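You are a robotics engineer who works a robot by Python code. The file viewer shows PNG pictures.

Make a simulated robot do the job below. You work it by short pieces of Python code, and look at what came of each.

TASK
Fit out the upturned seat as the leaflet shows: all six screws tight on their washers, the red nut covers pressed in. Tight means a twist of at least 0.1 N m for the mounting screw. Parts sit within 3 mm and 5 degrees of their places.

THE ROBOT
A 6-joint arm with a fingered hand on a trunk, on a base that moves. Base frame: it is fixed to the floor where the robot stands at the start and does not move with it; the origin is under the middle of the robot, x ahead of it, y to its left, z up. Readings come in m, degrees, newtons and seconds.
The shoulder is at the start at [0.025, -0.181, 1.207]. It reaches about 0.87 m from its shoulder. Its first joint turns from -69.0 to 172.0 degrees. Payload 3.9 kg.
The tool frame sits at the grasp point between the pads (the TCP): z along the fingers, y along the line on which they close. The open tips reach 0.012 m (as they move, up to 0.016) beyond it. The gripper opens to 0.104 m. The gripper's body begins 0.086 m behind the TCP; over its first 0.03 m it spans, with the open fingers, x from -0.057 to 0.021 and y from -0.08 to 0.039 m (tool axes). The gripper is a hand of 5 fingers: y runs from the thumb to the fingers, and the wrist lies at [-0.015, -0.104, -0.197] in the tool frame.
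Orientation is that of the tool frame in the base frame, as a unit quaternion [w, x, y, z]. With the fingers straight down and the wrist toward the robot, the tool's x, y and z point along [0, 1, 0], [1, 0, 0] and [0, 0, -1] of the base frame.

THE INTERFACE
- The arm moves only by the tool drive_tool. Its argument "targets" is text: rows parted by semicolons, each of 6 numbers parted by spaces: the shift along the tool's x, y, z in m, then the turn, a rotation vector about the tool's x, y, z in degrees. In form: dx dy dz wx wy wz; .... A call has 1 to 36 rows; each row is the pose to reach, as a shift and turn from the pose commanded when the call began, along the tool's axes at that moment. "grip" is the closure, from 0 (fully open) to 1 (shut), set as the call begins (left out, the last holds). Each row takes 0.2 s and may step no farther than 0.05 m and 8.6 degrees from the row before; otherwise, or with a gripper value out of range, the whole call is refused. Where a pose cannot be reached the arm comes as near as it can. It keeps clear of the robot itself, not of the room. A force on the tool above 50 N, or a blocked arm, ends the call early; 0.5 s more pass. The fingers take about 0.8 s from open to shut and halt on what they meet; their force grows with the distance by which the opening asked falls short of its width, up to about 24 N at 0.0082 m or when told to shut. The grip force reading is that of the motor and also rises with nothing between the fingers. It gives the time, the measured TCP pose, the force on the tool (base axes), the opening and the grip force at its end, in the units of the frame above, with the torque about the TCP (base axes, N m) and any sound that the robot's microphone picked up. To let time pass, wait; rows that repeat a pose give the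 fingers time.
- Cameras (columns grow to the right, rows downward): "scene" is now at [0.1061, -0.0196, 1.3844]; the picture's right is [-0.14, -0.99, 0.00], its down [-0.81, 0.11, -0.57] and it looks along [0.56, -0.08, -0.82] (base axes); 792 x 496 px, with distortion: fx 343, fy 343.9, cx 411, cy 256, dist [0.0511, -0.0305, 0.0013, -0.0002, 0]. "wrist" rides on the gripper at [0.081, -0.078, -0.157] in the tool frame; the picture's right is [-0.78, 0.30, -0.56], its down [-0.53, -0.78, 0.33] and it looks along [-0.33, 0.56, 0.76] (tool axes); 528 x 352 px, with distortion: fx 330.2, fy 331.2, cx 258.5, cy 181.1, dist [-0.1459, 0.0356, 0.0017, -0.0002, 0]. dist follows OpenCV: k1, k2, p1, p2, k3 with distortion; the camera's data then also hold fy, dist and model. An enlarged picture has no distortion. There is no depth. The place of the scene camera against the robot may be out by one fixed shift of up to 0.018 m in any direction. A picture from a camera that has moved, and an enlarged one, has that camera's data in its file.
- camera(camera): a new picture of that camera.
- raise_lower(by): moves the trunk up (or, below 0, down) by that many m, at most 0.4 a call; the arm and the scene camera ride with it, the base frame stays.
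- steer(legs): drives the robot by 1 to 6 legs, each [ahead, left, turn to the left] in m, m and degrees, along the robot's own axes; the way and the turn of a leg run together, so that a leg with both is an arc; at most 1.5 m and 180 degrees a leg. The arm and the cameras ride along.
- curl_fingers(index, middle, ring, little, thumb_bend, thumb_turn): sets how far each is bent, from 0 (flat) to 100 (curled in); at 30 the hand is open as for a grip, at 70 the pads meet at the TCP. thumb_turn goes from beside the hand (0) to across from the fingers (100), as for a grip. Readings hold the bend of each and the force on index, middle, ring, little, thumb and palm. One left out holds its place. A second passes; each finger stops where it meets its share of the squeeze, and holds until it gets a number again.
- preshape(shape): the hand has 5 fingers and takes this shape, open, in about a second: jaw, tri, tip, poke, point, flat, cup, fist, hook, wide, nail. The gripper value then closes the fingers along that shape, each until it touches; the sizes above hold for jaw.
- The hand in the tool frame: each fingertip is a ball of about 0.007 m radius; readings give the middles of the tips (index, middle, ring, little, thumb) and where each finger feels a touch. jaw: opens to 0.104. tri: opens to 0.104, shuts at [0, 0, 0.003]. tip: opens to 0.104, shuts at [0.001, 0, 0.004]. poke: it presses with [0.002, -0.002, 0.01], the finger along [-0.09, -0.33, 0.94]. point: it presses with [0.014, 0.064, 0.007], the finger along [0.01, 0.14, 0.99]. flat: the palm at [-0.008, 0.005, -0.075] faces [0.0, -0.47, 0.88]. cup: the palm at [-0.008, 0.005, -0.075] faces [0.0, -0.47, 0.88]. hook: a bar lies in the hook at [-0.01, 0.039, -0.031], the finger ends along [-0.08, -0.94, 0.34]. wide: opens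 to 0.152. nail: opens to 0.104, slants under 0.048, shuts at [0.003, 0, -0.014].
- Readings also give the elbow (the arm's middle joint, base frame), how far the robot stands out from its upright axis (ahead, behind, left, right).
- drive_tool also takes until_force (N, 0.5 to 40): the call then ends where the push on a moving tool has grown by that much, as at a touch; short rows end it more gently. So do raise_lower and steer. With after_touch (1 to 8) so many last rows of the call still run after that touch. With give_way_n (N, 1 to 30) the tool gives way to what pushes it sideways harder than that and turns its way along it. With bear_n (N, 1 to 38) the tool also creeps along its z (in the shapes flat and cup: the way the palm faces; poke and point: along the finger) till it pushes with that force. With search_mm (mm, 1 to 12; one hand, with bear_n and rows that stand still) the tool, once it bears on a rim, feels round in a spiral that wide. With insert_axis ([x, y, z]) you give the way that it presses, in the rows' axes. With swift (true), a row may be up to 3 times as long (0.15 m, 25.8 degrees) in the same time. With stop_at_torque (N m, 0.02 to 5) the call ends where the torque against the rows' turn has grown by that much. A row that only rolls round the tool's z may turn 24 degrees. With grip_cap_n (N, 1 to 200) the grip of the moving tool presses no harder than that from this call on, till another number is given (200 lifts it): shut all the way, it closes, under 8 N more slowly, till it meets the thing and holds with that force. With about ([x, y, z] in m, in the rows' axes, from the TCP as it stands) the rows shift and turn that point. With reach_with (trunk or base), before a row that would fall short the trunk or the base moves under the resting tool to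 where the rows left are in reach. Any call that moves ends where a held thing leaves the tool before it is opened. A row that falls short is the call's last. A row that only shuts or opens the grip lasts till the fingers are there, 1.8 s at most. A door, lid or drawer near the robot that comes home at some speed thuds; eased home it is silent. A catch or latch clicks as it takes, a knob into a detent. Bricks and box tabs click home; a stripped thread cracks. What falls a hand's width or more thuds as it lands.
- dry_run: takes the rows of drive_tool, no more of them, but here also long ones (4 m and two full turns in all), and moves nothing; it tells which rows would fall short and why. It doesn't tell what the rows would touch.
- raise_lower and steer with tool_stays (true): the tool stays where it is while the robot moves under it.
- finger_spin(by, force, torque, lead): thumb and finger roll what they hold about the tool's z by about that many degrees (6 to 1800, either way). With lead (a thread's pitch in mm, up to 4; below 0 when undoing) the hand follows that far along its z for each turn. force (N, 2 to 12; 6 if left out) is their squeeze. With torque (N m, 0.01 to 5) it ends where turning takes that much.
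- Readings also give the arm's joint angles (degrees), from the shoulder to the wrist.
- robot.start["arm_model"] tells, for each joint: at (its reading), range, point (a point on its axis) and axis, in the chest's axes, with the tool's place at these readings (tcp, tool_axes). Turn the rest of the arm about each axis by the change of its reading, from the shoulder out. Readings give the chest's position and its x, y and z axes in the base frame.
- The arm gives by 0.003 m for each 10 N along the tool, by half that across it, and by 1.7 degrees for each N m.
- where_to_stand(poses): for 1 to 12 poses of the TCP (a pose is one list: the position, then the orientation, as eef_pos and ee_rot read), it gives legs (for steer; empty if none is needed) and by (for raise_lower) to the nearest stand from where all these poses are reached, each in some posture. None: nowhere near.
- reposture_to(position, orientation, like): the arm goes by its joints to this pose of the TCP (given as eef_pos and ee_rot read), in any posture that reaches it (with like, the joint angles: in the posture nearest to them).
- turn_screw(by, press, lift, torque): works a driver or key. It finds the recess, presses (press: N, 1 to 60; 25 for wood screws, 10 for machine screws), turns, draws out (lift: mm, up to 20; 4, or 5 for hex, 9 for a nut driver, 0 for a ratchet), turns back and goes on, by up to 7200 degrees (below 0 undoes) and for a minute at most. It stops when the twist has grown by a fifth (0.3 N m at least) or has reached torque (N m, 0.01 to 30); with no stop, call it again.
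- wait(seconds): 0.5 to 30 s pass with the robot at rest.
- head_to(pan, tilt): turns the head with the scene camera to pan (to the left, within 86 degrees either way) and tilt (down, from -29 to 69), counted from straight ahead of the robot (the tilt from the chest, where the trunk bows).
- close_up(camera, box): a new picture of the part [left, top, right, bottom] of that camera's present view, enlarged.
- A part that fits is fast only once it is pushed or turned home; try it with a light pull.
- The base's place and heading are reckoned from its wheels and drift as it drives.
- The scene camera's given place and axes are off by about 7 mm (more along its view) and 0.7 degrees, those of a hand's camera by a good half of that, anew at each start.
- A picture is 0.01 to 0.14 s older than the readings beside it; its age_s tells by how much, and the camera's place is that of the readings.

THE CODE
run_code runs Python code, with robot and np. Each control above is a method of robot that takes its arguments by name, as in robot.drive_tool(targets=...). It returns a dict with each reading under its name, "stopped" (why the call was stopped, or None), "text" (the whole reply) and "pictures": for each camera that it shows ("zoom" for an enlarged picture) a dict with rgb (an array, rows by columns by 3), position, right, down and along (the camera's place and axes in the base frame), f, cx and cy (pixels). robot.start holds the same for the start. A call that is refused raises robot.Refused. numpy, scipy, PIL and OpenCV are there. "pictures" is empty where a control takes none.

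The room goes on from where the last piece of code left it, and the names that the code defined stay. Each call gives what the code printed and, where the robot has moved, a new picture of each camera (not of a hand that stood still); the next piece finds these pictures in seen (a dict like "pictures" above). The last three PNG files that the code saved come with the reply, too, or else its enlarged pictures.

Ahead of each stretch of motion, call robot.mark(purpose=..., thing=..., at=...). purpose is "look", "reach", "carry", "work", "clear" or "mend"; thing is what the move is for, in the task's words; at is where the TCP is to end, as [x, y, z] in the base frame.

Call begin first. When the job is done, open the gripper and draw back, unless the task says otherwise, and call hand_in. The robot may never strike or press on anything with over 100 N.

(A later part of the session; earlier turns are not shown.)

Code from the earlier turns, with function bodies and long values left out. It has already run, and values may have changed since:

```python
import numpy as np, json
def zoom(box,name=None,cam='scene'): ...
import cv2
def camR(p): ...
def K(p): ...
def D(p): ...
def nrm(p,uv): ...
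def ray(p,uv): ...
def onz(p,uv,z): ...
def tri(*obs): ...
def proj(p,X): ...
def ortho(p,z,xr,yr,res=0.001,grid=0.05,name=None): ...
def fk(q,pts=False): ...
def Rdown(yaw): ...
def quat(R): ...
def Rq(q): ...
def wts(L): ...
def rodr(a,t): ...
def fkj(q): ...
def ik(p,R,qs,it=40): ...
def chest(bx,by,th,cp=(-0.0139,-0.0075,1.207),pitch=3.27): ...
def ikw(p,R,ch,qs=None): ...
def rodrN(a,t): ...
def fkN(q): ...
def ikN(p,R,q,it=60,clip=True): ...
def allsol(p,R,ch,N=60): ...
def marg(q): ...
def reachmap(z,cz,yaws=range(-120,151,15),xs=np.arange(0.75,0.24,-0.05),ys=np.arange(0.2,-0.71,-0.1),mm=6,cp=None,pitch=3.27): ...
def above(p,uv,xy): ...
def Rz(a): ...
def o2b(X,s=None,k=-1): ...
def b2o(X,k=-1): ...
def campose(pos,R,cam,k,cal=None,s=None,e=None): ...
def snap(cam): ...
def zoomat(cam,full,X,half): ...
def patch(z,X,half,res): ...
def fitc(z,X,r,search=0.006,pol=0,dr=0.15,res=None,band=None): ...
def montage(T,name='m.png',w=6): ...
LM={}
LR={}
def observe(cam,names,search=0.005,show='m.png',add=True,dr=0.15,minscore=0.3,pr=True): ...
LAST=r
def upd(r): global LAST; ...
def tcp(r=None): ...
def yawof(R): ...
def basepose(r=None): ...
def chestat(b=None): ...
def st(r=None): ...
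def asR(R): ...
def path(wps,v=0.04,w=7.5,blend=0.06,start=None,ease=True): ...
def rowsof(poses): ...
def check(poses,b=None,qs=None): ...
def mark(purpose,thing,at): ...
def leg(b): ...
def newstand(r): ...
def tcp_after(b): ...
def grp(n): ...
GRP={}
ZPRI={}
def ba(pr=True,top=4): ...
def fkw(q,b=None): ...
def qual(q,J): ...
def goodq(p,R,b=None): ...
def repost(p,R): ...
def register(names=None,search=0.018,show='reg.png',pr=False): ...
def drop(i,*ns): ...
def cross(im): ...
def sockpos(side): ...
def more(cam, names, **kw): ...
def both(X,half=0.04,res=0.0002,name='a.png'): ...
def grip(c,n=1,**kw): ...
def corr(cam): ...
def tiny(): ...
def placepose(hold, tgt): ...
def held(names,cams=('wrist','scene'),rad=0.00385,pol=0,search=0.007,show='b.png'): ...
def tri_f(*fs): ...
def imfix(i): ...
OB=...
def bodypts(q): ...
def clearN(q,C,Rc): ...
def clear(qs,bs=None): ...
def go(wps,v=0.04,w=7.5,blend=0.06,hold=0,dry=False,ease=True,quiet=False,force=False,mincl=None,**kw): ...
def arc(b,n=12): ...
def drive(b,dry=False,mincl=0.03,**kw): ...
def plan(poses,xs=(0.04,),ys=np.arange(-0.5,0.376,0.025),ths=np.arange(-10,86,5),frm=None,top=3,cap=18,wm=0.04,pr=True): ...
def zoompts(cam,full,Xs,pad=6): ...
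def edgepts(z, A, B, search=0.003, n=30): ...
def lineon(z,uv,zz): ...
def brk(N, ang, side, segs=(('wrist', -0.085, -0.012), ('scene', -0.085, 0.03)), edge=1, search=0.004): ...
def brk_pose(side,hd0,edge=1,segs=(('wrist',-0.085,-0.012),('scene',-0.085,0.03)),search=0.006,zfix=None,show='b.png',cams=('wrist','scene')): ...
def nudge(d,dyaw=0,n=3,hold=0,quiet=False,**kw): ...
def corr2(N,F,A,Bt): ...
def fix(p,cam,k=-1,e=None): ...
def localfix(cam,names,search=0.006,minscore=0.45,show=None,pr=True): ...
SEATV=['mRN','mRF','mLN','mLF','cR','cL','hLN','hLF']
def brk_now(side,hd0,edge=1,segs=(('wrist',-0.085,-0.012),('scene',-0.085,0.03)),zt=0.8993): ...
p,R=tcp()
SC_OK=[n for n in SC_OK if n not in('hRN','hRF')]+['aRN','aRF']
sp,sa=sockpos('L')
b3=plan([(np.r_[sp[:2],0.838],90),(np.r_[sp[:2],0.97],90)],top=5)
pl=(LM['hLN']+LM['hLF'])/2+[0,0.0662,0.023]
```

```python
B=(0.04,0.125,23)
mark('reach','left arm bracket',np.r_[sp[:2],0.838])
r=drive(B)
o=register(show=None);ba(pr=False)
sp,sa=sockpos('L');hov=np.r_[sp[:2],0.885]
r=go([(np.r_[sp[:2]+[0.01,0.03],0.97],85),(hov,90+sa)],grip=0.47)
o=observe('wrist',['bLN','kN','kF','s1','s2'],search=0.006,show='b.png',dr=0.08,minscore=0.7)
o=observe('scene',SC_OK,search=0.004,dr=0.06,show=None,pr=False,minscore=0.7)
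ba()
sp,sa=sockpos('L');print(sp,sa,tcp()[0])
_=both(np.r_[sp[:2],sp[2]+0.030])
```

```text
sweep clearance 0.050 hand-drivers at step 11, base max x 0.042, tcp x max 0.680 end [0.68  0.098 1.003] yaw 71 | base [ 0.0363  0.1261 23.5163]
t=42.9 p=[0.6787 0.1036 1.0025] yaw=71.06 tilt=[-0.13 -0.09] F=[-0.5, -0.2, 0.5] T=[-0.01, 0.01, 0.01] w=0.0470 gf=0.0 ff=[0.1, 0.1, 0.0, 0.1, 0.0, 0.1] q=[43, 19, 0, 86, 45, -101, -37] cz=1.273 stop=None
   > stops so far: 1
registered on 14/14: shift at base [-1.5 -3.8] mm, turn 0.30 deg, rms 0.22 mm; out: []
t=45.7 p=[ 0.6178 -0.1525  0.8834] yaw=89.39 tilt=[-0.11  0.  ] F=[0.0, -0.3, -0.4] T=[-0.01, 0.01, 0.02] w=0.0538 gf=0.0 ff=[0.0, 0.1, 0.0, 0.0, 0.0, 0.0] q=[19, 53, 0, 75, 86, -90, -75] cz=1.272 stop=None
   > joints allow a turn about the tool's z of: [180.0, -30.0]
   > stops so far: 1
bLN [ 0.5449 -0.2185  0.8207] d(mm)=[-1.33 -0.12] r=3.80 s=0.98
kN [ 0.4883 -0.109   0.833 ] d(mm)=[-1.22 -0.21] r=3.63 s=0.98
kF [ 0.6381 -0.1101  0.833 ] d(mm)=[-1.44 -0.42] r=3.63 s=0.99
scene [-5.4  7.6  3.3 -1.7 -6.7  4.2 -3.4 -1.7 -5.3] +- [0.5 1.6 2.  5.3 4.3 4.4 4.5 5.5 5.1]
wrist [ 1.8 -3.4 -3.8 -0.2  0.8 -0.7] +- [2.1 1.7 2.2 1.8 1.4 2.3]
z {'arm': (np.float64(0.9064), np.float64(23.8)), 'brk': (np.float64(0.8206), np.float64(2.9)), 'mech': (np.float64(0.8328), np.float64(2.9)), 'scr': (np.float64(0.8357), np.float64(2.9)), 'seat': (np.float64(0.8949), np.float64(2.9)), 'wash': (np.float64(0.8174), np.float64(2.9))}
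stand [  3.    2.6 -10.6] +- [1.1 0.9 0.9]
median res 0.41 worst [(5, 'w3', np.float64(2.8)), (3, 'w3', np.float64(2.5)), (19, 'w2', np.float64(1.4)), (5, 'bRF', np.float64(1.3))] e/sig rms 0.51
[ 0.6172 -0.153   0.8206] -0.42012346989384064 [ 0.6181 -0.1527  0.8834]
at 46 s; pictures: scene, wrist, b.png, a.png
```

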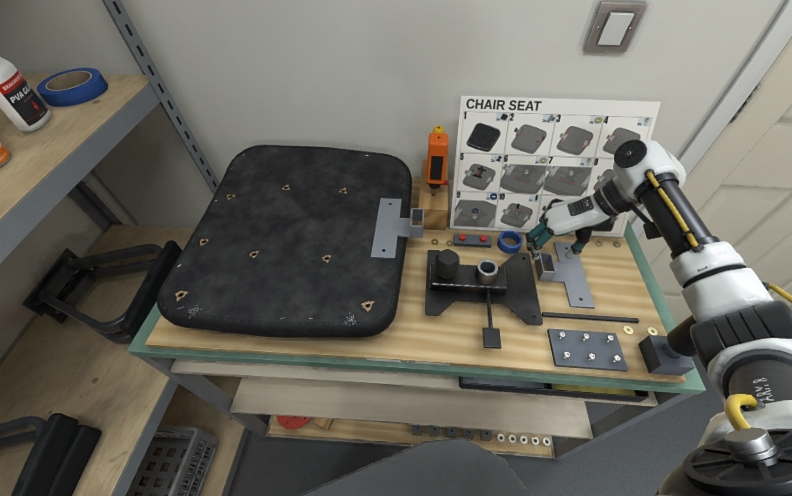

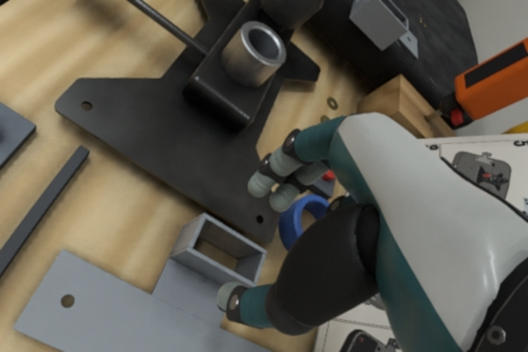

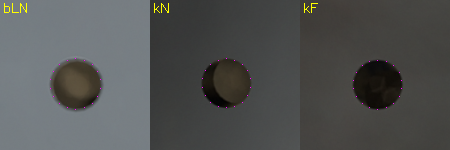

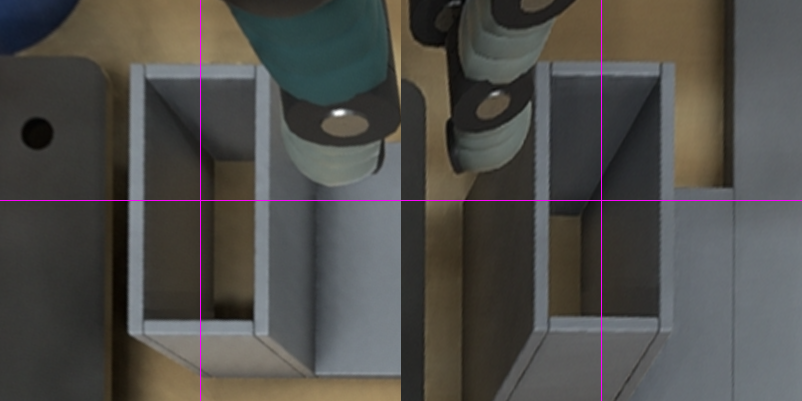

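```python
def tipview(idx=(0,1,4),rad=0.007,name='a.png'):
    p,R=tcp();T=[]
    for cam in('wrist','scene'):
        full=snap(cam)
        for i in idx:
            X=p+R@np.array(LAST['fingertips'][i]);z=zoomat(cam,full,X,0.012)
            if z is None: continue
            u=proj(z,X)[0];s=z['f']/np.dot(X-z['position'],z['along']);k=130/(0.016*s)
            M=np.array([[k,0,130-k*u[0]],[0,k,130-k*u[1]]]);im=cv2.warpAffine(np.ascontiguousarray(z['rgb']),M,(260,260),flags=cv2.INTER_CUBIC)
            d=X-z['position'];d/=np.linalg.norm(d);a=np.cross(d,[0,0,1]);a/=np.linalg.norm(a);b=np.cross(d,a)
            for t in np.linspace(0,2*np.pi,36): v=M@np.r_[proj(z,X+rad*(a*np.cos(t)+b*np.sin(t)))[0],1];cv2.circle(im,(int(v[0]),int(v[1])),1,(255,0,255),-1)
            v=M@np.r_[proj(z,X+[0,0,-0.005])[0],1];cv2.arrowedLine(im,(130,130),(int(v[0]),int(v[1])),(255,255,0),1)
            T.append(im)
    montage(T,name,3)
tipview();print(LAST['fingertips'])
ZPRI['arm']=(0.8993,0.0005)
```

```text
[[0.0091, 0.0353, 0.0038], [-0.0086, 0.0351, 0.0044], [-0.0256, -0.0075, -0.0551], [-0.0357, -0.0091, -0.0622], [0.0003, -0.0347, 0.0026]]
at 46 s; pictures: a.png
```

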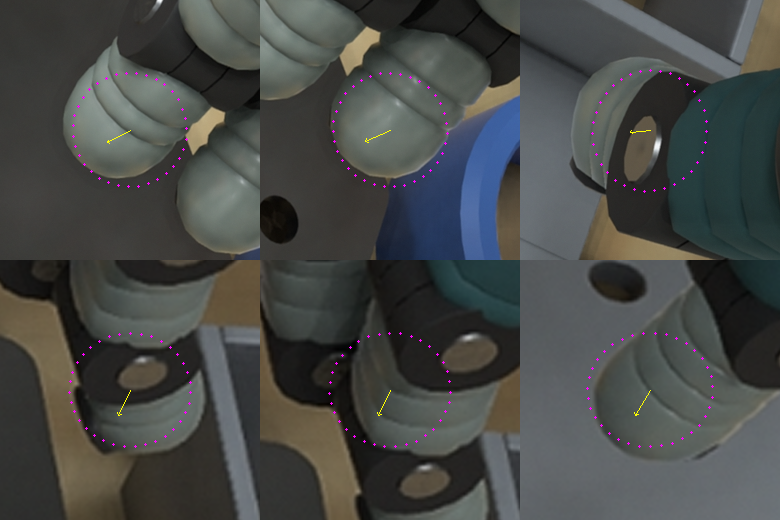

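```python
g=np.r_[sp[:2],0.846]
r=go([(g,90+sa)],v=0.02,until_force=3,grip=0.56)
if not r['stopped']:
    r=grip(0.86)
    localfix('wrist',['kN','kF'])
    o=observe('wrist',['bLN'],search=0.005,show=None,dr=0.08,add=False)
    p,R=tcp();HOLD={n:R.T@(LM[n]-p) for n in('bLN','bLF')};print(HOLD)
    SC_OK=[n for n in SC_OK if n not in('bLN','bLF')]
    mark('carry','left arm bracket',pl)
    r=go([(p+[0,-0.003,0.035],None),(p+[0.0,0.0,0.14],None)],v=0.03,hold=2)
    h=held(['bLN','bLF'])
```

```text
t=47.8 p=[ 0.6176 -0.1537  0.8473] yaw=89.39 tilt=[-0.11  0.  ] F=[0.4, 0.0, -0.9] T=[0.02, -0.02, 0.01] w=0.0452 gf=0.0 ff=[0.0, 0.0, 0.0, 0.1, 0.0, 0.0] q=[20, 49, 0, 69, 82, -89, -80] cz=1.272 stop=None
   > joints allow a turn about the tool's z of: [200.0, -40.0]
   > stops so far: 1
t=49.1 p=[ 0.6178 -0.1533  0.8468] yaw=89.39 tilt=[-0.11  0.  ] F=[-0.5, 0.4, 0.0] T=[0.05, 0.02, -0.03] w=0.0210 gf=21.9 ff=[11.6, 10.9, 0.0, 0.0, 22.2, 0.1] q=[20, 49, 0, 69, 82, -89, -80] cz=1.272 stop=None
   > mean force: [-0.03, -0.24, -0.1]
   > touch: [[0.0096, 0.0137, 0.0039], [-0.0094, 0.014, 0.0042], -, -, [0.0, -0.0137, 0.0034]]
   > joints allow a turn about the tool's z of: [200.0, -40.0]
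   > stops so far: 1
   tips [[0.0089, 0.0174, 0.0033], [-0.0088, 0.0176, 0.0035], [-0.0253, -0.0077, -0.0615], [-0.0362, -0.0064, -0.0668], [0.0005, -0.0193, 0.0039]]
localfix wrist ['kN'] e/sig [ 0.7  0.4  0.1 -0.3  0.4  0.4] max res 0.2
bLN [ 0.5458 -0.2188  0.8206] d(mm)=[-0.34 -0.05] r=3.55 s=0.98
{'bLN': array([ 0.0709, -0.0662,  0.0263]), 'bLF': array([-0.0702, -0.0658,  0.026 ])}
t=51.1 p=[ 0.6176 -0.1521  0.9891] yaw=89.39 tilt=[-0.11  0.  ] F=[1.0, 0.6, -2.2] T=[0.1, -0.01, -0.02] w=0.0218 gf=20.8 ff=[10.2, 9.2, 0.0, 0.0, 19.5, 0.0] q=[21, 64, 0, 84, 96, -93, -65] cz=1.272 stop=None
   > mean force: [0.24, -0.29, -1.42]
   > touch: [[0.0084, 0.0132, 0.0038], [-0.0081, 0.0137, 0.0039], -, -, [-0.0001, -0.0141, 0.0031]]
   > joints allow a turn about the tool's z of: [20.0, -20.0]
   > stops so far: 1
wrist bLN [ 0.5431 -0.2177  0.9629] [-2.84 -0.14  0.  ] r 3.50 s 0.98
scene bLN [ 0.542  -0.2138  0.9629] [-3.99  3.69  0.  ] r 3.74 s 0.98
scene bLF [ 0.6848 -0.2212  0.9629] [-2.27 -2.6   0.  ] r 3.52 s 0.28
at 51 s; pictures: scene, wrist, b.png
```

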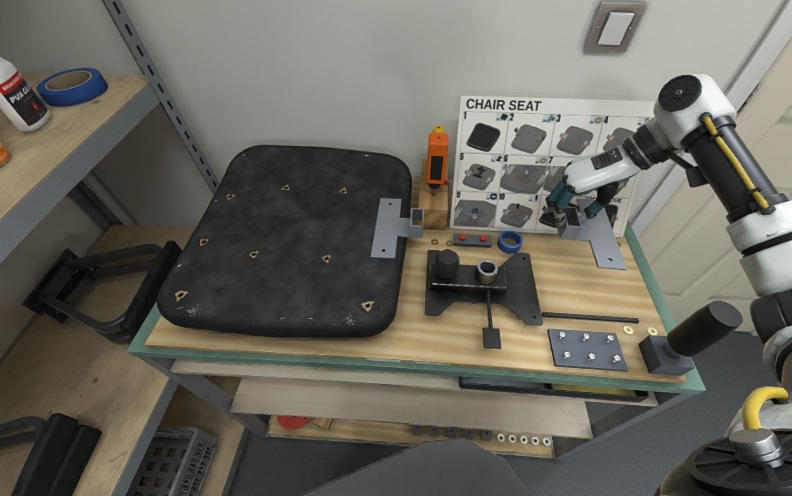

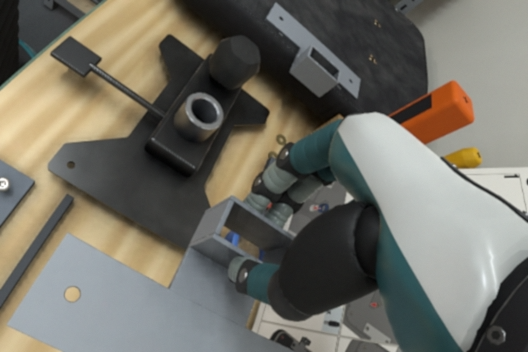

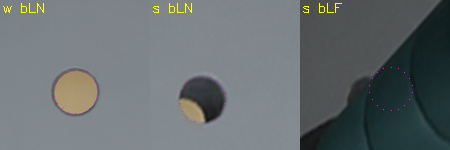

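```python
fs=snap('scene');zD1=fix(zoom([405,115,480,210],'a.png'),'scene');zD2=fix(zoom([400,60,500,150],'b.png','wrist'),'wrist')
```

```text
at 51 s; pictures: a.png, b.png
```

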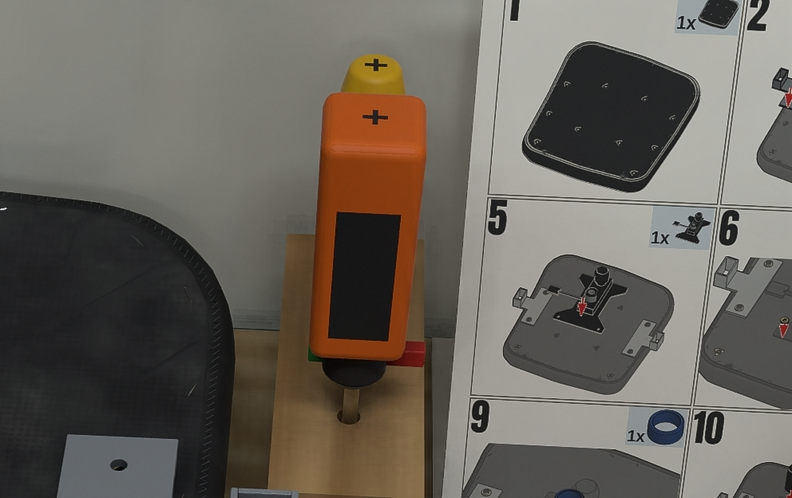

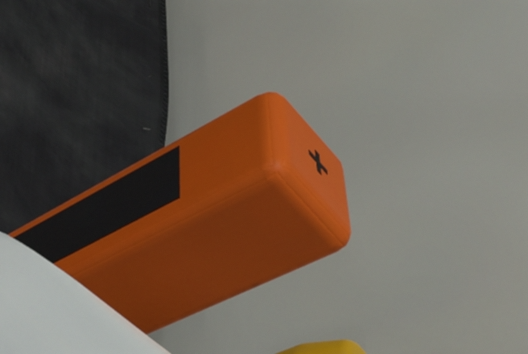

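```python
DT,er=tri((zD1,(375,117)),(zD2,(318,162)));print('driver top',DT,er)
print(tri((zD1,(336,212)),(zD2,(179,146))),tri((zD1,(401,215)),(zD2,(179,199))))
print('hole',above(zD1,(349,417),DT),'body bottom',above(zD1,(357,361),DT-[0.018,0,0]),'nose',above(zD1,(353,388),DT-[0.008,0,0]))
HELD=[]
def bodypts(q):
    p,R,J,P=fkN(np.atleast_2d(q));S=[];rad=[];nm=[]
    def seg(a,b,r0,r1,n,name):
        for t in np.linspace(0,1,n): S.append(a+(b-a)*t);rad.append(r0+(r1-r0)*t);nm.append(name)
    a5=J[:,3:,3]/0.2;wc=P[:,3]+a5*0.205
    seg(P[:,1],P[:,2],0.06,0.066,6,'upper');seg(P[:,2],P[:,3],0.068,0.06,3,'elbow');seg(P[:,3],wc,0.055,0.045,5,'fore');seg(wc,P[:,4],0.052,0.05,2,'wrist')
    seg(P[:,5],p+R@np.array([-0.015,-0.01,-0.10]),0.04,0.04,4,'hand');c=p+R@np.array([0.085,-0.083,-0.165]);seg(c,c,0.03,0.03,1,'cam')
    for x,r in HELD: c=p+R@np.array(x,float);seg(c,c,r,r,1,'held')
    return np.stack(S,1),np.array(rad),nm
HELD=[((x,y,0.035),0.002) for x in(-0.089,-0.03,0.03,0.089) for y in(-0.091,-0.066,-0.041)]
OB['drivers']=((DT[0]-0.02,DT[1]-0.024,0.8),(0.87,DT[1]+0.024,DT[2]))
def arc(b,n=12,c=None):
    c=basepose() if c is None else np.array(c,float);L=leg(b,c);out=[]
    for t in np.linspace(0,1,n):
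        ph=np.radians(L[2])*t;v=np.array(L[:2])*t
        d=v if abs(ph)<1e-5 else np.array([[np.sin(ph),-(1-np.cos(ph))],[1-np.cos(ph),np.sin(ph)]])/ph@v
        out.append(np.r_[c[:2]+(Rz(np.radians(c[2]))@np.r_[d,0])[:2],c[2]+L[2]*t])
    return np.array(out)
def leg(b,c=None):
    c=basepose() if c is None else c;ph=np.radians(b[2]-c[2]);d=(Rz(np.radians(c[2])).T@np.r_[b[0]-c[0],b[1]-c[1],0])[:2]
    if abs(ph)>1e-4: d=np.linalg.solve(np.array([[np.sin(ph),-(1-np.cos(ph))],[1-np.cos(ph),np.sin(ph)]])/ph,d)
    return [float(d[0]),float(d[1]),float(np.degrees(ph))]
def drive(*bs,dry=False,mincl=0.025,**kw):
    cs=[basepose()]+[np.array(b,float) for b in bs[:-1]];A=np.vstack([arc(b,20,c) for b,c in zip(bs,cs)])
    cl,who=clear(np.tile(LAST['joint angles'],(len(A),1)),A);T=np.array([tcp_after(a)[0] for a in A])
    msg='sweep clearance %.3f %s, base max x %.3f, tcp x max %.3f end %s yaw %.0f'%(cl,who,A[:,0].max(),T[:,0].max(),T[-1].round(3),yawof(tcp_after(bs[-1])[1]))
    if dry: print(bs,msg);return cl
    if cl<mincl or A[:,0].max()>0.07 or A[:,1].max()>0.40: raise Exception('not run: '+msg)
    r=robot.steer(legs=[leg(b,c) for b,c in zip(bs,cs)],**kw);newstand(r);upd(r);print(msg,'| base',basepose());st(r);return r
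for bs in [[(0.04,0.30,52)],[(0.04,0.35,45)],[(0.0,0.35,45)],[(0.0,0.35,40)],[(-0.02,0.33,36),(0.04,0.33,48)],[(0.0,0.36,35),(0.04,0.35,46)]]: drive(*bs,dry=True)
H_=HELD;HELD=[];plan([(pl,90),(pl+[0,-0.03,0.055],90)],xs=(0.0,),top=3);HELD=H_;tiny()
```

```text
driver top [0.7844 0.101  1.0411] [0.00022103824625421256, 0.00022103824625414217]
(array([0.7636, 0.1144, 1.0106]), [0.00026935752439904206, 0.00026935752439920496]) (array([0.7636, 0.0882, 1.0104]), [0.0003291292410194414, 0.00032912924101951104])
hole [0.7845 0.1022 0.8847] body bottom [0.7664 0.1011 0.9328] nose [0.7765 0.1016 0.909 ]
((0.04, 0.3, 52),) sweep clearance -0.019 held-drivers at step 12, base max x 0.049, tcp x max 0.689 end [0.683 0.334 0.989] yaw 118
((0.04, 0.35, 45),) sweep clearance -0.019 held-drivers at step 13, base max x 0.048, tcp x max 0.684 end [0.683 0.305 0.989] yaw 111
((0.0, 0.35, 45),) sweep clearance 0.004 held-drivers at step 14, base max x 0.035, tcp x max 0.653 end [0.643 0.305 0.989] yaw 111
((0.0, 0.35, 40),) sweep clearance 0.018 held-drivers at step 16, base max x 0.035, tcp x max 0.643 end [0.636 0.249 0.989] yaw 106
((-0.02, 0.33, 36), (0.04, 0.33, 48)) sweep clearance 0.025 held-sockR at step 27, base max x 0.040, tcp x max 0.684 end [0.684 0.319 0.989] yaw 114
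((0.0, 0.36, 35), (0.04, 0.35, 46)) sweep clearance 0.025 held-sockR at step 25, base max x 0.040, tcp x max 0.683 end [0.683 0.316 0.989] yaw 112
[ 0.     0.375 45.   ] margin 23 clr 0.077 [[57, 12, 0, 44, 37, -79, -54], [54, 16, 0, 60, 40, -90, -48]]
[ 0.    0.35 50.  ] margin 24 clr 0.079 [[56, 16, 0, 46, 38, -78, -51], [52, 20, 0, 62, 41, -88, -45]]
[ 0.     0.325 55.   ] margin 24 clr 0.080 [[54, 20, 0, 48, 40, -77, -49], [50, 25, 0, 63, 44, -87, -42]]
at 51 s; pictures: m.png
```

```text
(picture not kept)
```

```python
r=drive((-0.005,0.35,34),(0.03,0.345,47),mincl=0.02)
SC_OK=[n for n in SC_OK if n not in('w2',)]
o=register(show=None);ba(pr=False)
pp,py=placepose((HOLD['bLN'],HOLD['bLF']),(LM['hLN']+[0,0,.0044],LM['hLF']+[0,0,.0044]));print(pp,py)
r=go([(pp+[0,-0.05,0.06],py),(pp+[0,0,0.022],py)],mincl=0.005)
SEATV=['mRN','mRF','mLN','mLF','cR','cL','aRN','aRF']
o=observe('wrist',['cL','mLN'],search=0.006,show=None,dr=0.08,minscore=0.5)
o=observe('scene',SEATV,search=0.004,dr=0.06,show=None,pr=False,minscore=0.6);print(list(o))
ba()
h=held(['bLN','bLF'],rad=0.00375)
```

```text
sweep clearance 0.025 held-sockR at step 27, base max x 0.035, tcp x max 0.674 end [0.674 0.323 0.989] yaw 113 | base [ 0.0285  0.3518 47.5906]
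t=54.2 p=[0.6713 0.3324 0.9887] yaw=113.40 tilt=[0.11 0.02] F=[-0.3, 0.2, -2.2] T=[0.12, 0.04, -0.01] w=0.0217 gf=21.0 ff=[10.1, 9.4, 0.1, 0.1, 19.5, 0.1] q=[21, 64, 0, 84, 96, -93, -65] cz=1.272 stop=None
   > touch: [[0.008, 0.0144, 0.0042], [-0.0084, 0.0139, 0.0033], -, -, [0.0, -0.0139, 0.0029]]
   > stops so far: 1
registered on 9/9: shift at base [-0.8 -2. ] mm, turn -0.37 deg, rms 1.44 mm; out: []
[0.6627 0.6488 0.9254] 89.46116731652342
t=56.6 p=[0.6636 0.6477 0.9472] yaw=89.40 tilt=[-0.   -0.11] F=[-0.6, 0.5, -1.5] T=[0.09, 0.01, -0.01] w=0.0220 gf=21.6 ff=[9.9, 10.0, 0.1, 0.0, 20.0, 0.0] q=[52, 12, 0, 60, 35, -85, -45] cz=1.272 stop=None
   > touch: [[0.0081, 0.0133, 0.003], [-0.0087, 0.0142, 0.0046], -, -, [-0.0011, -0.0146, 0.0017]]
   > joints allow a turn about the tool's z of: [130.0, -20.0]
   > stops so far: 1
['mRF', 'cL', 'aRN', 'aRF']
scene [-5.5  7.7  3.2 -1.6 -6.5  4.2 -3.  -1.7 -5.2] +- [0.4 1.5 1.9 5.3 4.3 4.4 4.5 5.5 4.5]
wrist [ 1.8 -3.4 -3.8 -0.3  0.8 -0.6] +- [2.  1.7 2.2 1.  1.1 0.9]
z {'arm': (np.float64(0.8993), np.float64(0.5)), 'brk': (np.float64(0.8206), np.float64(0.6)), 'mech': (np.float64(0.8328), np.float64(0.6)), 'scr': (np.float64(0.8357), np.float64(0.6)), 'seat': (np.float64(0.8949), np.float64(0.5)), 'wash': (np.float64(0.8174), np.float64(0.6))}
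stand [  4.5   0.9 -16.6] +- [2.2 1.7 0.9]
median res 0.42 worst [(5, 'w3', np.float64(2.8)), (3, 'w3', np.float64(2.4)), (5, 'bRF', np.float64(1.3)), (19, 'w2', np.float64(1.3))] e/sig rms 0.49
wrist bLN [0.5964 0.5806 0.921 ] [ 4.27 -1.43  0.  ] r 3.45 s 0.98
scene bLN [0.5936 0.5775 0.921 ] [ 1.47 -4.56  0.  ] r 3.77 s 0.99
scene bLF [0.7319 0.5809 0.9213] [-1.32 -0.08  0.  ] r 3.74 s 0.99
at 57 s; pictures: scene, wrist, b.png
```

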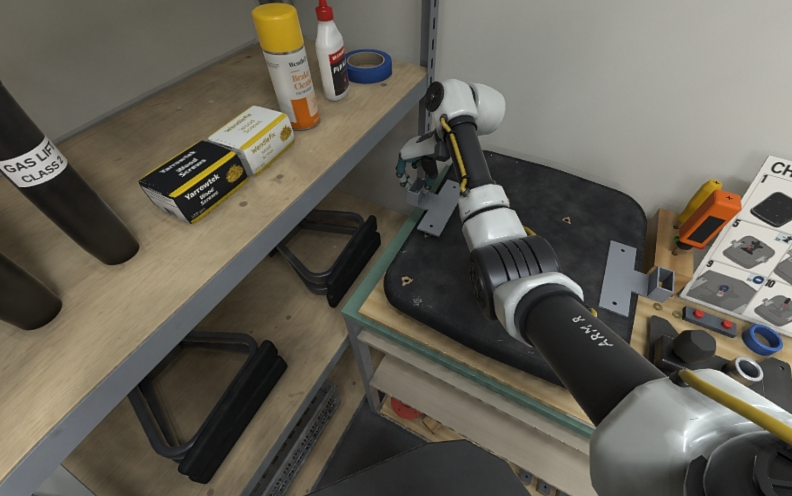

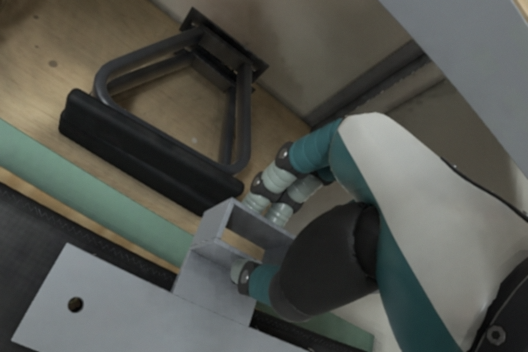

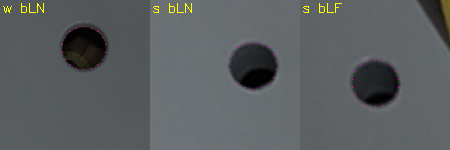

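```python
def atz(f,z): o_=f['z']['position'];d=f['C']-o_;return o_+d*(z-o_[2])/d[2]
N,er=tri_f(h['wrist','bLN'],h['scene','bLN']);print(N,er)
from scipy.optimize import brentq
zf=brentq(lambda z:np.linalg.norm(atz(h['scene','bLF'],z)-N)-0.1412,N[2]-0.02,N[2]+0.02);F=atz(h['scene','bLF'],zf);print(F,LM['hLN'],LM['hLF'])
d=F-N;hd=np.degrees(np.arctan2(d[1],d[0]));print(hd)
e=brk(N,hd,'L',(('wrist',-0.085,-0.035),('scene',-0.085,-0.035)),1,0.003)
e=brk(N,hd,'L',(('scene',-0.085,0.0),),-1,0.003)
p,R=tcp();print('in hand',R.T@(N-p),R.T@(F-p));tiny()
```

```text
[0.5971 0.5799 0.9168] [1.01, 1.01]
[0.7382 0.5829 0.9158] [0.5912 0.5832 0.8949] [0.7322 0.5823 0.8949]
1.210059841274226
wrist 40 heading 1.43 dist to hole 26.50
scene 40 heading 1.44 dist to hole 24.37
3D: heading 1.41 pitch 0.09
scene 40 heading 1.50 dist to hole -27.21
in hand [ 0.066  -0.0683  0.0305] [-0.0752 -0.0638  0.0315]
at 57 s; pictures: m.png
```

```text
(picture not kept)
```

```python
F=N+Rz(np.radians(1.4))[:,0]*0.1412
t,a=corr2(N,F,LM['hLN'],LM['hLF']);print(t,a)
p,R=tcp();dz=0.9265-p[2]
v=R.T@t;w=R.T@np.array([0,0,a]);zz=R.T@np.array([0,0,dz])
rows=[np.r_[v*k+zz*m,w*k] for k,m in[(0.35,0.15),(0.75,0.35),(1,0.55),(1,0.72),(1,0.86),(1,0.95),(1,1)]]
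def rowstr(rows): return '; '.join(' '.join('%.5f'%x for x in row) for row in rows)
r=upd(robot.drive_tool(targets=rowstr(rows),until_force=4));st(r)
def brkL(search=0.006):
    localfix('scene',['mRF','cL','aRN','aRF','mLF','mRN','mLN','cR'],0.003,0.6)
    LM['aLN']=LM['hLN']+[0,0,0.0044];LM['aLF']=LM['hLF']+[0,0,0.0044];LR['aLN']=LR['aLF']=(0.00377,0)
    o=observe('scene',['aLN','aLF'],search=search,add=False,show='a.png',dr=0.05)
    w=observe('wrist',['aLN'],search=search,add=False,show='b.png',dr=0.12)
    return o['aLN']['C'],o['aLF']['C']
N,F=brkL()
```

```text
[-0.0039  0.0013  0.    ] -1.7550370869051182
t=58.9 p=[0.6588 0.6498 0.9274] yaw=87.68 tilt=[-0.01 -0.34] F=[0.2, -0.2, -0.2] T=[-0.01, -0.02, 0.02] w=0.0215 gf=20.4 ff=[10.0, 10.0, 0.0, 0.0, 19.8, 0.0] q=[50, 11, 0, 60, 33, -82, -44] cz=1.272 stop=None
   > touch: [[0.0075, 0.0125, 0.0033], [-0.0108, 0.0145, 0.0034], -, -, [-0.0011, -0.0141, 0.003]]
   > joints allow a turn about the tool's z of: [130.0, -20.0]
   > stops so far: 1
localfix scene ['mRF', 'cL', 'aRN', 'aRF'] e/sig [ 0.  -0.1 -0.  -0.  -0.   0.1] max res 0.4
aLN [0.5876 0.5829 0.8993] d(mm)=[-3.61 -0.28] r=3.78 s=0.99
aLF [0.7285 0.5794 0.8993] d(mm)=[-3.71 -2.95] r=3.77 s=0.94
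aLN [0.5888 0.585  0.8993] d(mm)=[-2.43  1.81] r=3.77 s=0.97
at 59 s; pictures: scene, wrist, a.png, b.png
```

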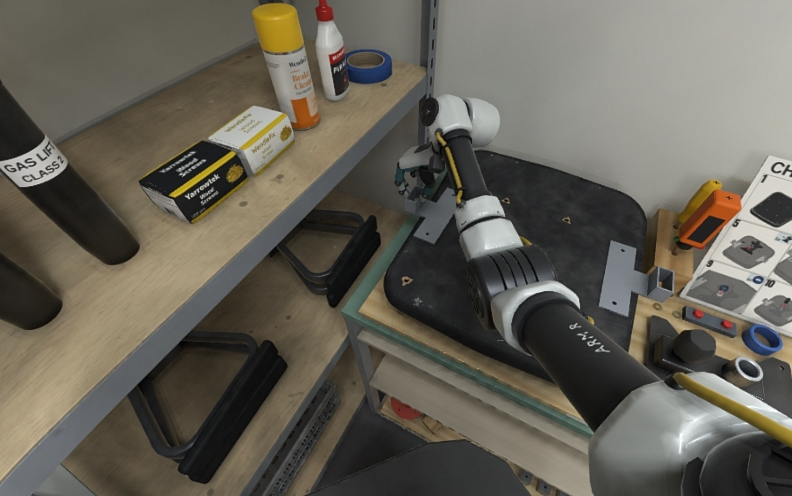

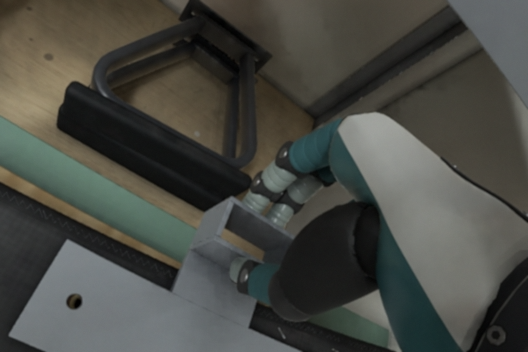

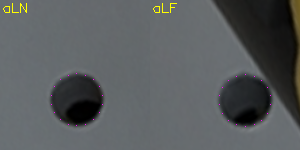

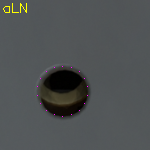

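```python
t,a=corr2(N,F,LM['hLN'],LM['hLF']);print(t,a)
r=nudge(t+[0,0,0.0005],a,n=4)
N,F=brkL(0.004)
```

```text
[0.0024 0.0016 0.    ] 1.0835603488132386
t=59.8 p=[0.6599 0.6503 0.9257] yaw=88.71 tilt=[ 0.11 -0.46] F=[-0.2, 0.1, 0.7] T=[0.0, -0.01, 0.02] w=0.0215 gf=20.1 ff=[10.2, 9.6, 0.0, 0.1, 20.3, 0.0] q=[51, 11, 0, 58, 34, -82, -45] cz=1.272 stop=None
   > touch: [[0.0091, 0.0147, 0.0033], [-0.0094, 0.0133, 0.0048], -, -, [0.0, -0.015, 0.0027]]
   > joints allow a turn about the tool's z of: [130.0, -20.0]
   > stops so far: 1
localfix scene ['mRF', 'cL', 'aRN', 'aRF'] e/sig [ 0.1 -0.  -0.  -0.   0.   0.1] max res 0.3
aLN [0.5877 0.5837 0.8993] d(mm)=[-3.47  0.46] r=3.78 s=0.99
aLF [0.7286 0.5793 0.8993] d(mm)=[-3.57 -3.01] r=3.78 s=0.53
aLN [0.5893 0.585  0.8993] d(mm)=[-1.9   1.73] r=3.76 s=0.97
at 60 s; pictures: scene, wrist, a.png, b.png
```

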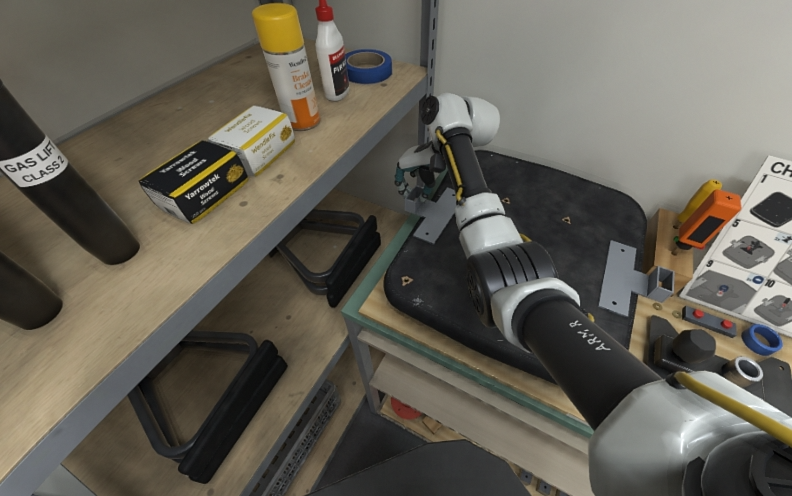

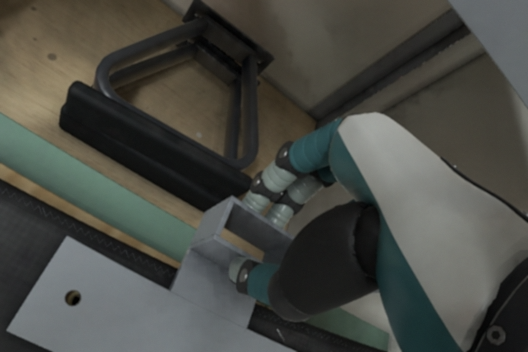

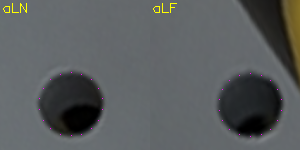

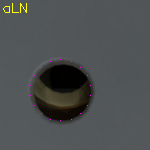

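```python
t,a=corr2(N,F,LM['hLN'],LM['hLF']);print(t,a)
r=nudge(t*0.5+[0,0,0.003],a*0.5,n=3)
N,F=brkL(0.005)
```

```text
[0.0018 0.0013 0.    ] 1.4136928454693019
t=60.7 p=[0.662  0.6502 0.9294] yaw=89.51 tilt=[-0.11  0.  ] F=[0.0, 0.0, -1.4] T=[0.12, 0.0, -0.02] w=0.0215 gf=20.1 ff=[10.2, 9.5, 0.0, 0.0, 19.9, 0.0] q=[52, 11, 0, 58, 34, -83, -46] cz=1.272 stop=None
   > touch: [[0.0092, 0.0143, 0.0031], [-0.0095, 0.013, 0.0039], -, -, [-0.0007, -0.0154, 0.0035]]
   > joints allow a turn about the tool's z of: [130.0, -20.0]
   > stops so far: 1
localfix scene ['mRF', 'cL', 'aRN', 'aRF'] e/sig [ 0.  -0.1 -0.1 -0.  -0.1  0.1] max res 0.4
aLN [0.5896 0.5857 0.8993] d(mm)=[-1.61  2.51] r=3.81 s=0.99
aLF [0.7304 0.5812 0.8993] d(mm)=[-1.78 -1.11] r=3.77 s=0.97
aLN [0.5892 0.5864 0.8993] d(mm)=[-1.99  3.21] r=3.78 s=0.98
at 61 s; pictures: scene, wrist, a.png, b.png
```

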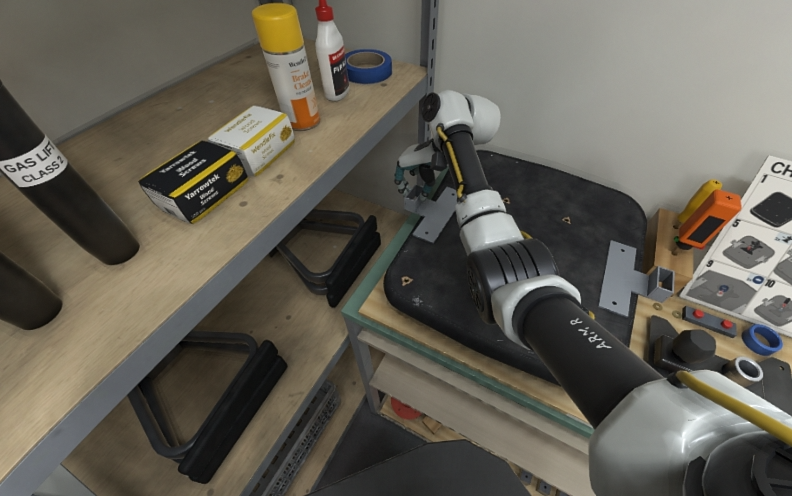

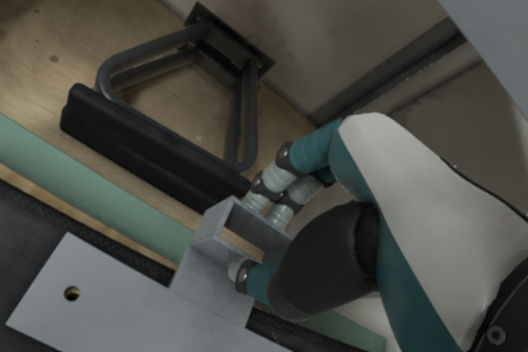

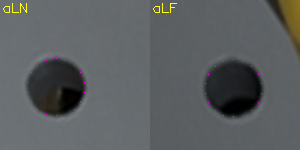

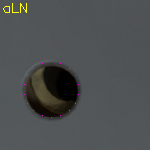

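```python
t,a=corr2(N,F,LM['hLN'],LM['hLF']);print(t,a)
r=nudge([0.0003,-0.0004,0],1.6,n=3)
N,F=brkL(0.005)
```

```text
[-0.     -0.0007  0.    ] 1.4754593456558482
t=61.5 p=[0.6623 0.6499 0.9298] yaw=91.00 tilt=[-0.11 -0.11] F=[-0.5, 0.0, -1.5] T=[0.08, 0.02, 0.01] w=0.0215 gf=20.5 ff=[10.3, 9.6, 0.1, 0.0, 19.8, 0.0] q=[52, 11, 0, 56, 35, -83, -48] cz=1.272 stop=None
   > touch: [[0.0089, 0.0134, 0.0044], [-0.0099, 0.0131, 0.0041], -, -, [0.0006, -0.0152, 0.0027]]
   > joints allow a turn about the tool's z of: [130.0, -20.0]
   > stops so far: 1
localfix scene ['mRF', 'cL', 'aRN', 'aRF'] e/sig [ 0.1 -0.  -0.  -0.  -0.   0.1] max res 0.3
aLN [0.5921 0.5838 0.8993] d(mm)=[0.94 0.61] r=3.81 s=0.99
aLF [0.7328 0.583  0.8993] d(mm)=[0.63 0.65] r=3.81 s=0.99
aLN [0.5915 0.5841 0.8993] d(mm)=[0.36 0.93] r=3.89 s=0.97
at 62 s; pictures: scene, wrist, a.png, b.png
```

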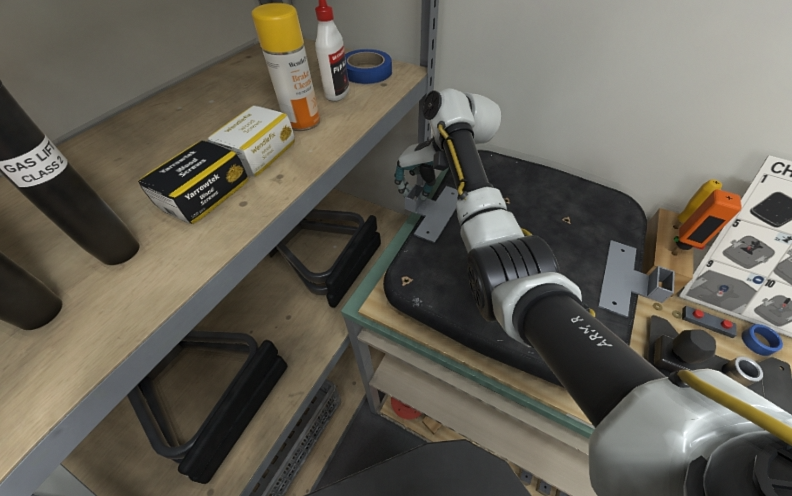

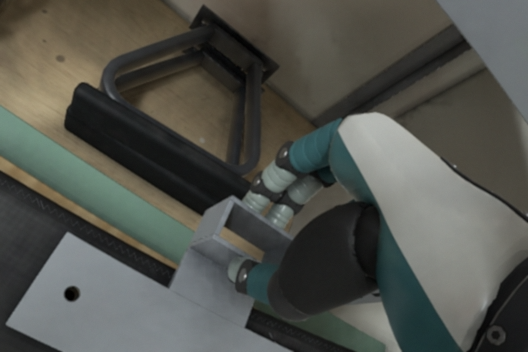

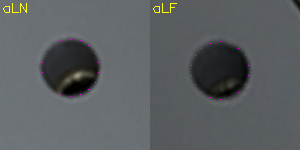

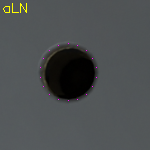

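```python
r=nudge([0,0,-0.0025],0,n=2)
N,F=brkL(0.004)
if max(np.linalg.norm((N-LM['aLN'])[:2]),np.linalg.norm((F-LM['aLF'])[:2]))<0.001:
    p,R=tcp();mark('clear','left arm bracket',p+[-0.02,-0.1,0.07]);HELD=[]
    r=grip(0.58)
    r=go([(p+[0,0,0.035],None),(p+[-0.02,-0.10,0.07],75)],v=0.03,blend=0.02,mincl=0.005)
    localfix('wrist',['cL','mLN','mLF'])
    N,F=brkL(0.004)
```

```text
t=62.1 p=[0.661  0.6527 0.9275] yaw=91.00 tilt=[-0.11 -0.11] F=[0.4, 0.9, -1.5] T=[0.03, 0.0, -0.01] w=0.0215 gf=20.3 ff=[10.2, 9.7, 0.0, 0.0, 19.9, 0.0] q=[52, 11, 0, 56, 35, -83, -48] cz=1.272 stop=None
   > touch: [[0.0081, 0.0142, 0.0028], [-0.0103, 0.0134, 0.0039], -, -, [0.0001, -0.0149, 0.0032]]
   > joints allow a turn about the tool's z of: [130.0, -20.0]
   > stops so far: 1
localfix scene ['mRF', 'cL', 'aRN', 'aRF'] e/sig [ 0.1 -0.1 -0.1  0.1 -0.   0.1] max res 0.4
aLN [0.5913 0.5831 0.8993] d(mm)=[ 0.1  -0.11] r=3.79 s=0.98
aLF [0.7323 0.5833 0.8993] d(mm)=[0.14 0.94] r=3.79 s=0.98
aLN [0.5917 0.5847 0.8993] d(mm)=[0.51 1.48] r=3.53 s=0.98
t=63.6 p=[0.6624 0.6519 0.9265] yaw=91.00 tilt=[-0.11 -0.23] F=[0.6, 0.3, -0.3] T=[0.01, -0.04, 0.01] w=0.0446 gf=0.0 ff=[0.0, 0.0, 0.0, 0.0, 0.0, 0.0] q=[52, 11, 0, 56, 35, -83, -48] cz=1.272 stop=None
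   > mean force: [0.0, 0.18, -0.6]
   > joints allow a turn about the tool's z of: [130.0, -20.0]
   > stops so far: 1
   tips [[0.0076, 0.0296, 0.004], [-0.0089, 0.0288, 0.0035], [-0.0247, -0.0071, -0.0552], [-0.0364, -0.0073, -0.0624], [-0.0002, -0.0298, 0.0026]]
t=65.4 p=[0.639  0.553  0.9983] yaw=75.04 tilt=[0.27 0.31] F=[0.1, -0.5, -0.1] T=[0.02, 0.01, -0.02] w=0.0446 gf=0.0 ff=[0.0, 0.0, 0.0, 0.1, 0.0, 0.0] q=[35, 23, 0, 96, 39, -95, -19] cz=1.272 stop=None
   > joints allow a turn about the tool's z of: [130.0, -50.0]
   > stops so far: 1
localfix: nothing seen
localfix scene ['mRF', 'cL', 'aRF', 'mLF', 'mLN'] e/sig [ 0.1 -0.   0.   0.3 -0.2 -0.1] max res 0.5
aLN [0.5911 0.5827 0.8993] d(mm)=[-0.04 -0.54] r=3.79 s=0.99
aLF [0.7321 0.5824 0.8993] d(mm)=[-0.06  0.09] r=3.78 s=0.99
aLN [0.5911 0.5846 0.8993] d(mm)=[-0.08  1.35] r=3.75 s=0.98
at 65 s; pictures: scene, wrist, a.png, b.png
```

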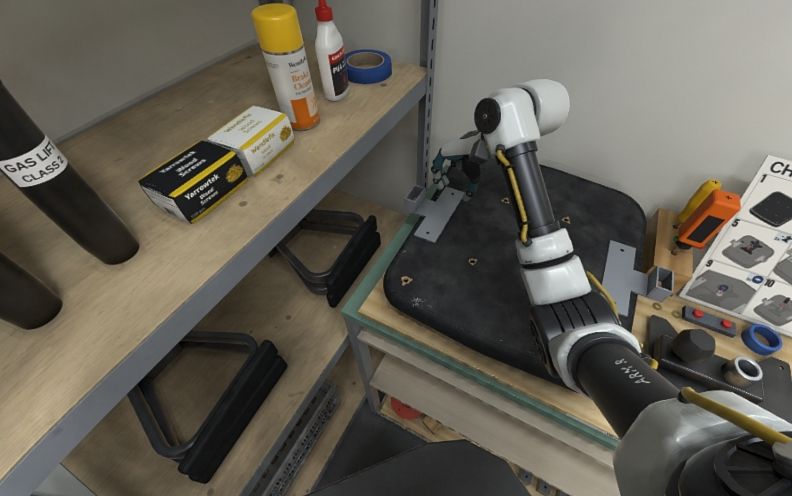

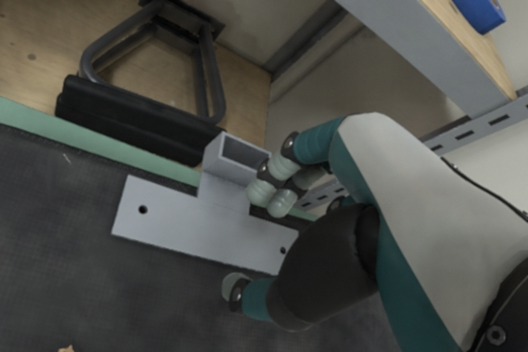

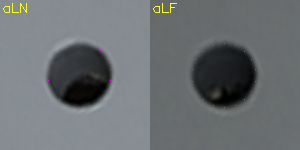

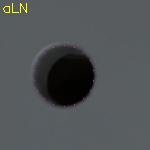

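```python
LM['aLN']=np.array([0.5911,0.5827,0.8993]);LM['aLF']=np.array([0.7321,0.5824,0.8993])
SC_OK=[n for n in SC_OK if n not in('hLN','hLF')]+['aLN','aLF']
OB['sockL']=((0.634,0.635,0.89),(0.689,0.663,0.93))
print({n:LM[n] for n in['w1','w2','w3','w4','w5','w6']})
for n in['w3','w4','w5','w6']:
    print(n);plan([(LM[n]+[0,0,0.003],90),(LM[n]+[-0.02 if n in('w3','w4') else 0.03,0,0.13],90)],xs=(0.04,-0.02,-0.08),ys=np.arange(-0.4,0.3,0.025),ths=np.arange(0,50,5),frm=(0.04,0.1,45),cap=16,wm=0.06)
mark('reach','washer',LM['w3'])
r=upd(robot.preshape(shape='nail'));st(r);print(r['fingertips'],r['bend'])
```

```text
{'w1': array([0.7059, 0.1055, 0.8096]), 'w2': array([0.6883, 0.057 , 0.8174]), 'w3': array([ 0.7108, -0.3028,  0.8174]), 'w4': array([ 0.7107, -0.3452,  0.8174]), 'w5': array([ 0.4826, -0.2966,  0.8174]), 'w6': array([ 0.4826, -0.3435,  0.8174])}
w3
[ 0.04  -0.225 40.   ] margin 16 clr 0.032 [[27, 43, 0, 58, 73, -80, -74], [19, 58, 0, 84, 87, -82, -53]]
[ 0.04 -0.25 40.  ] margin 17 clr 0.035 [[29, 40, 0, 59, 70, -80, -72], [22, 53, 0, 85, 82, -85, -51]]
[ 0.04  -0.275 40.   ] margin 19 clr 0.037 [[31, 37, 0, 59, 66, -80, -70], [25, 49, 0, 85, 77, -87, -50]]
w4
[ 0.04 -0.2  35.  ] margin 17 clr 0.037 [[36, 41, 0, 46, 70, -85, -85], [24, 55, 0, 77, 85, -89, -62]]
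[ 0.04  -0.225 35.   ] margin 19 clr 0.041 [[36, 39, 0, 49, 68, -84, -82], [26, 52, 0, 79, 82, -90, -59]]
[ 0.04 -0.25 40.  ] margin 17 clr 0.062 [[26, 45, 0, 57, 75, -80, -75], [16, 61, 0, 84, 90, -81, -55]]
w5
[-0.08  0.1  30.  ] margin 7 clr 0.015 [[20, 60, 0, 37, 92, -90, -108], [20, 71, 0, 51, 101, -96, -94]]
[-0.08   0.075 30.   ] margin 7 clr 0.015 [[11, 61, 0, 50, 99, -85, -101], [13, 73, 0, 59, 107, -91, -89]]
[-0.08  0.05 30.  ] margin 7 clr 0.015 [[6, 62, 0, 58, 101, -81, -95], [8, 74, 0, 65, 110, -87, -85]]
w6
[-0.02  0.   20.  ] margin 14 clr 0.029 [[6, 56, 0, 74, 93, -83, -87], [13, 67, 0, 81, 102, -90, -76]]
[-0.02   0.025 20.   ] margin 14 clr 0.027 [[8, 57, 0, 69, 94, -85, -92], [14, 67, 0, 76, 102, -92, -80]]
[-0.02  -0.025 20.   ] margin 14 clr 0.028 [[5, 55, 0, 79, 91, -82, -83], [12, 65, 0, 85, 100, -88, -72]]
t=66.3 p=[0.6392 0.5533 0.9983] yaw=75.16 tilt=[0.26 0.2 ] F=[0.4, 0.8, -0.5] T=[0.01, -0.01, 0.02] w=0.0920 gf=0.1 ff=[0.0, 0.1, 0.1, 0.0, 0.0, 0.0] q=[35, 23, 0, 96, 39, -95, -19] cz=1.272 stop=None
   > stops so far: 1
[[0.0007, 0.0583, 0.0029], [-0.0099, -0.0038, -0.0431], [-0.0256, -0.0074, -0.0541], [-0.0364, -0.0073, -0.0624], [0.0004, -0.0587, 0.0016]] [32.0, 91.0, 95.0, 96.0, 33.0, 98.0]
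at 66 s; pictures: scene, wrist
```

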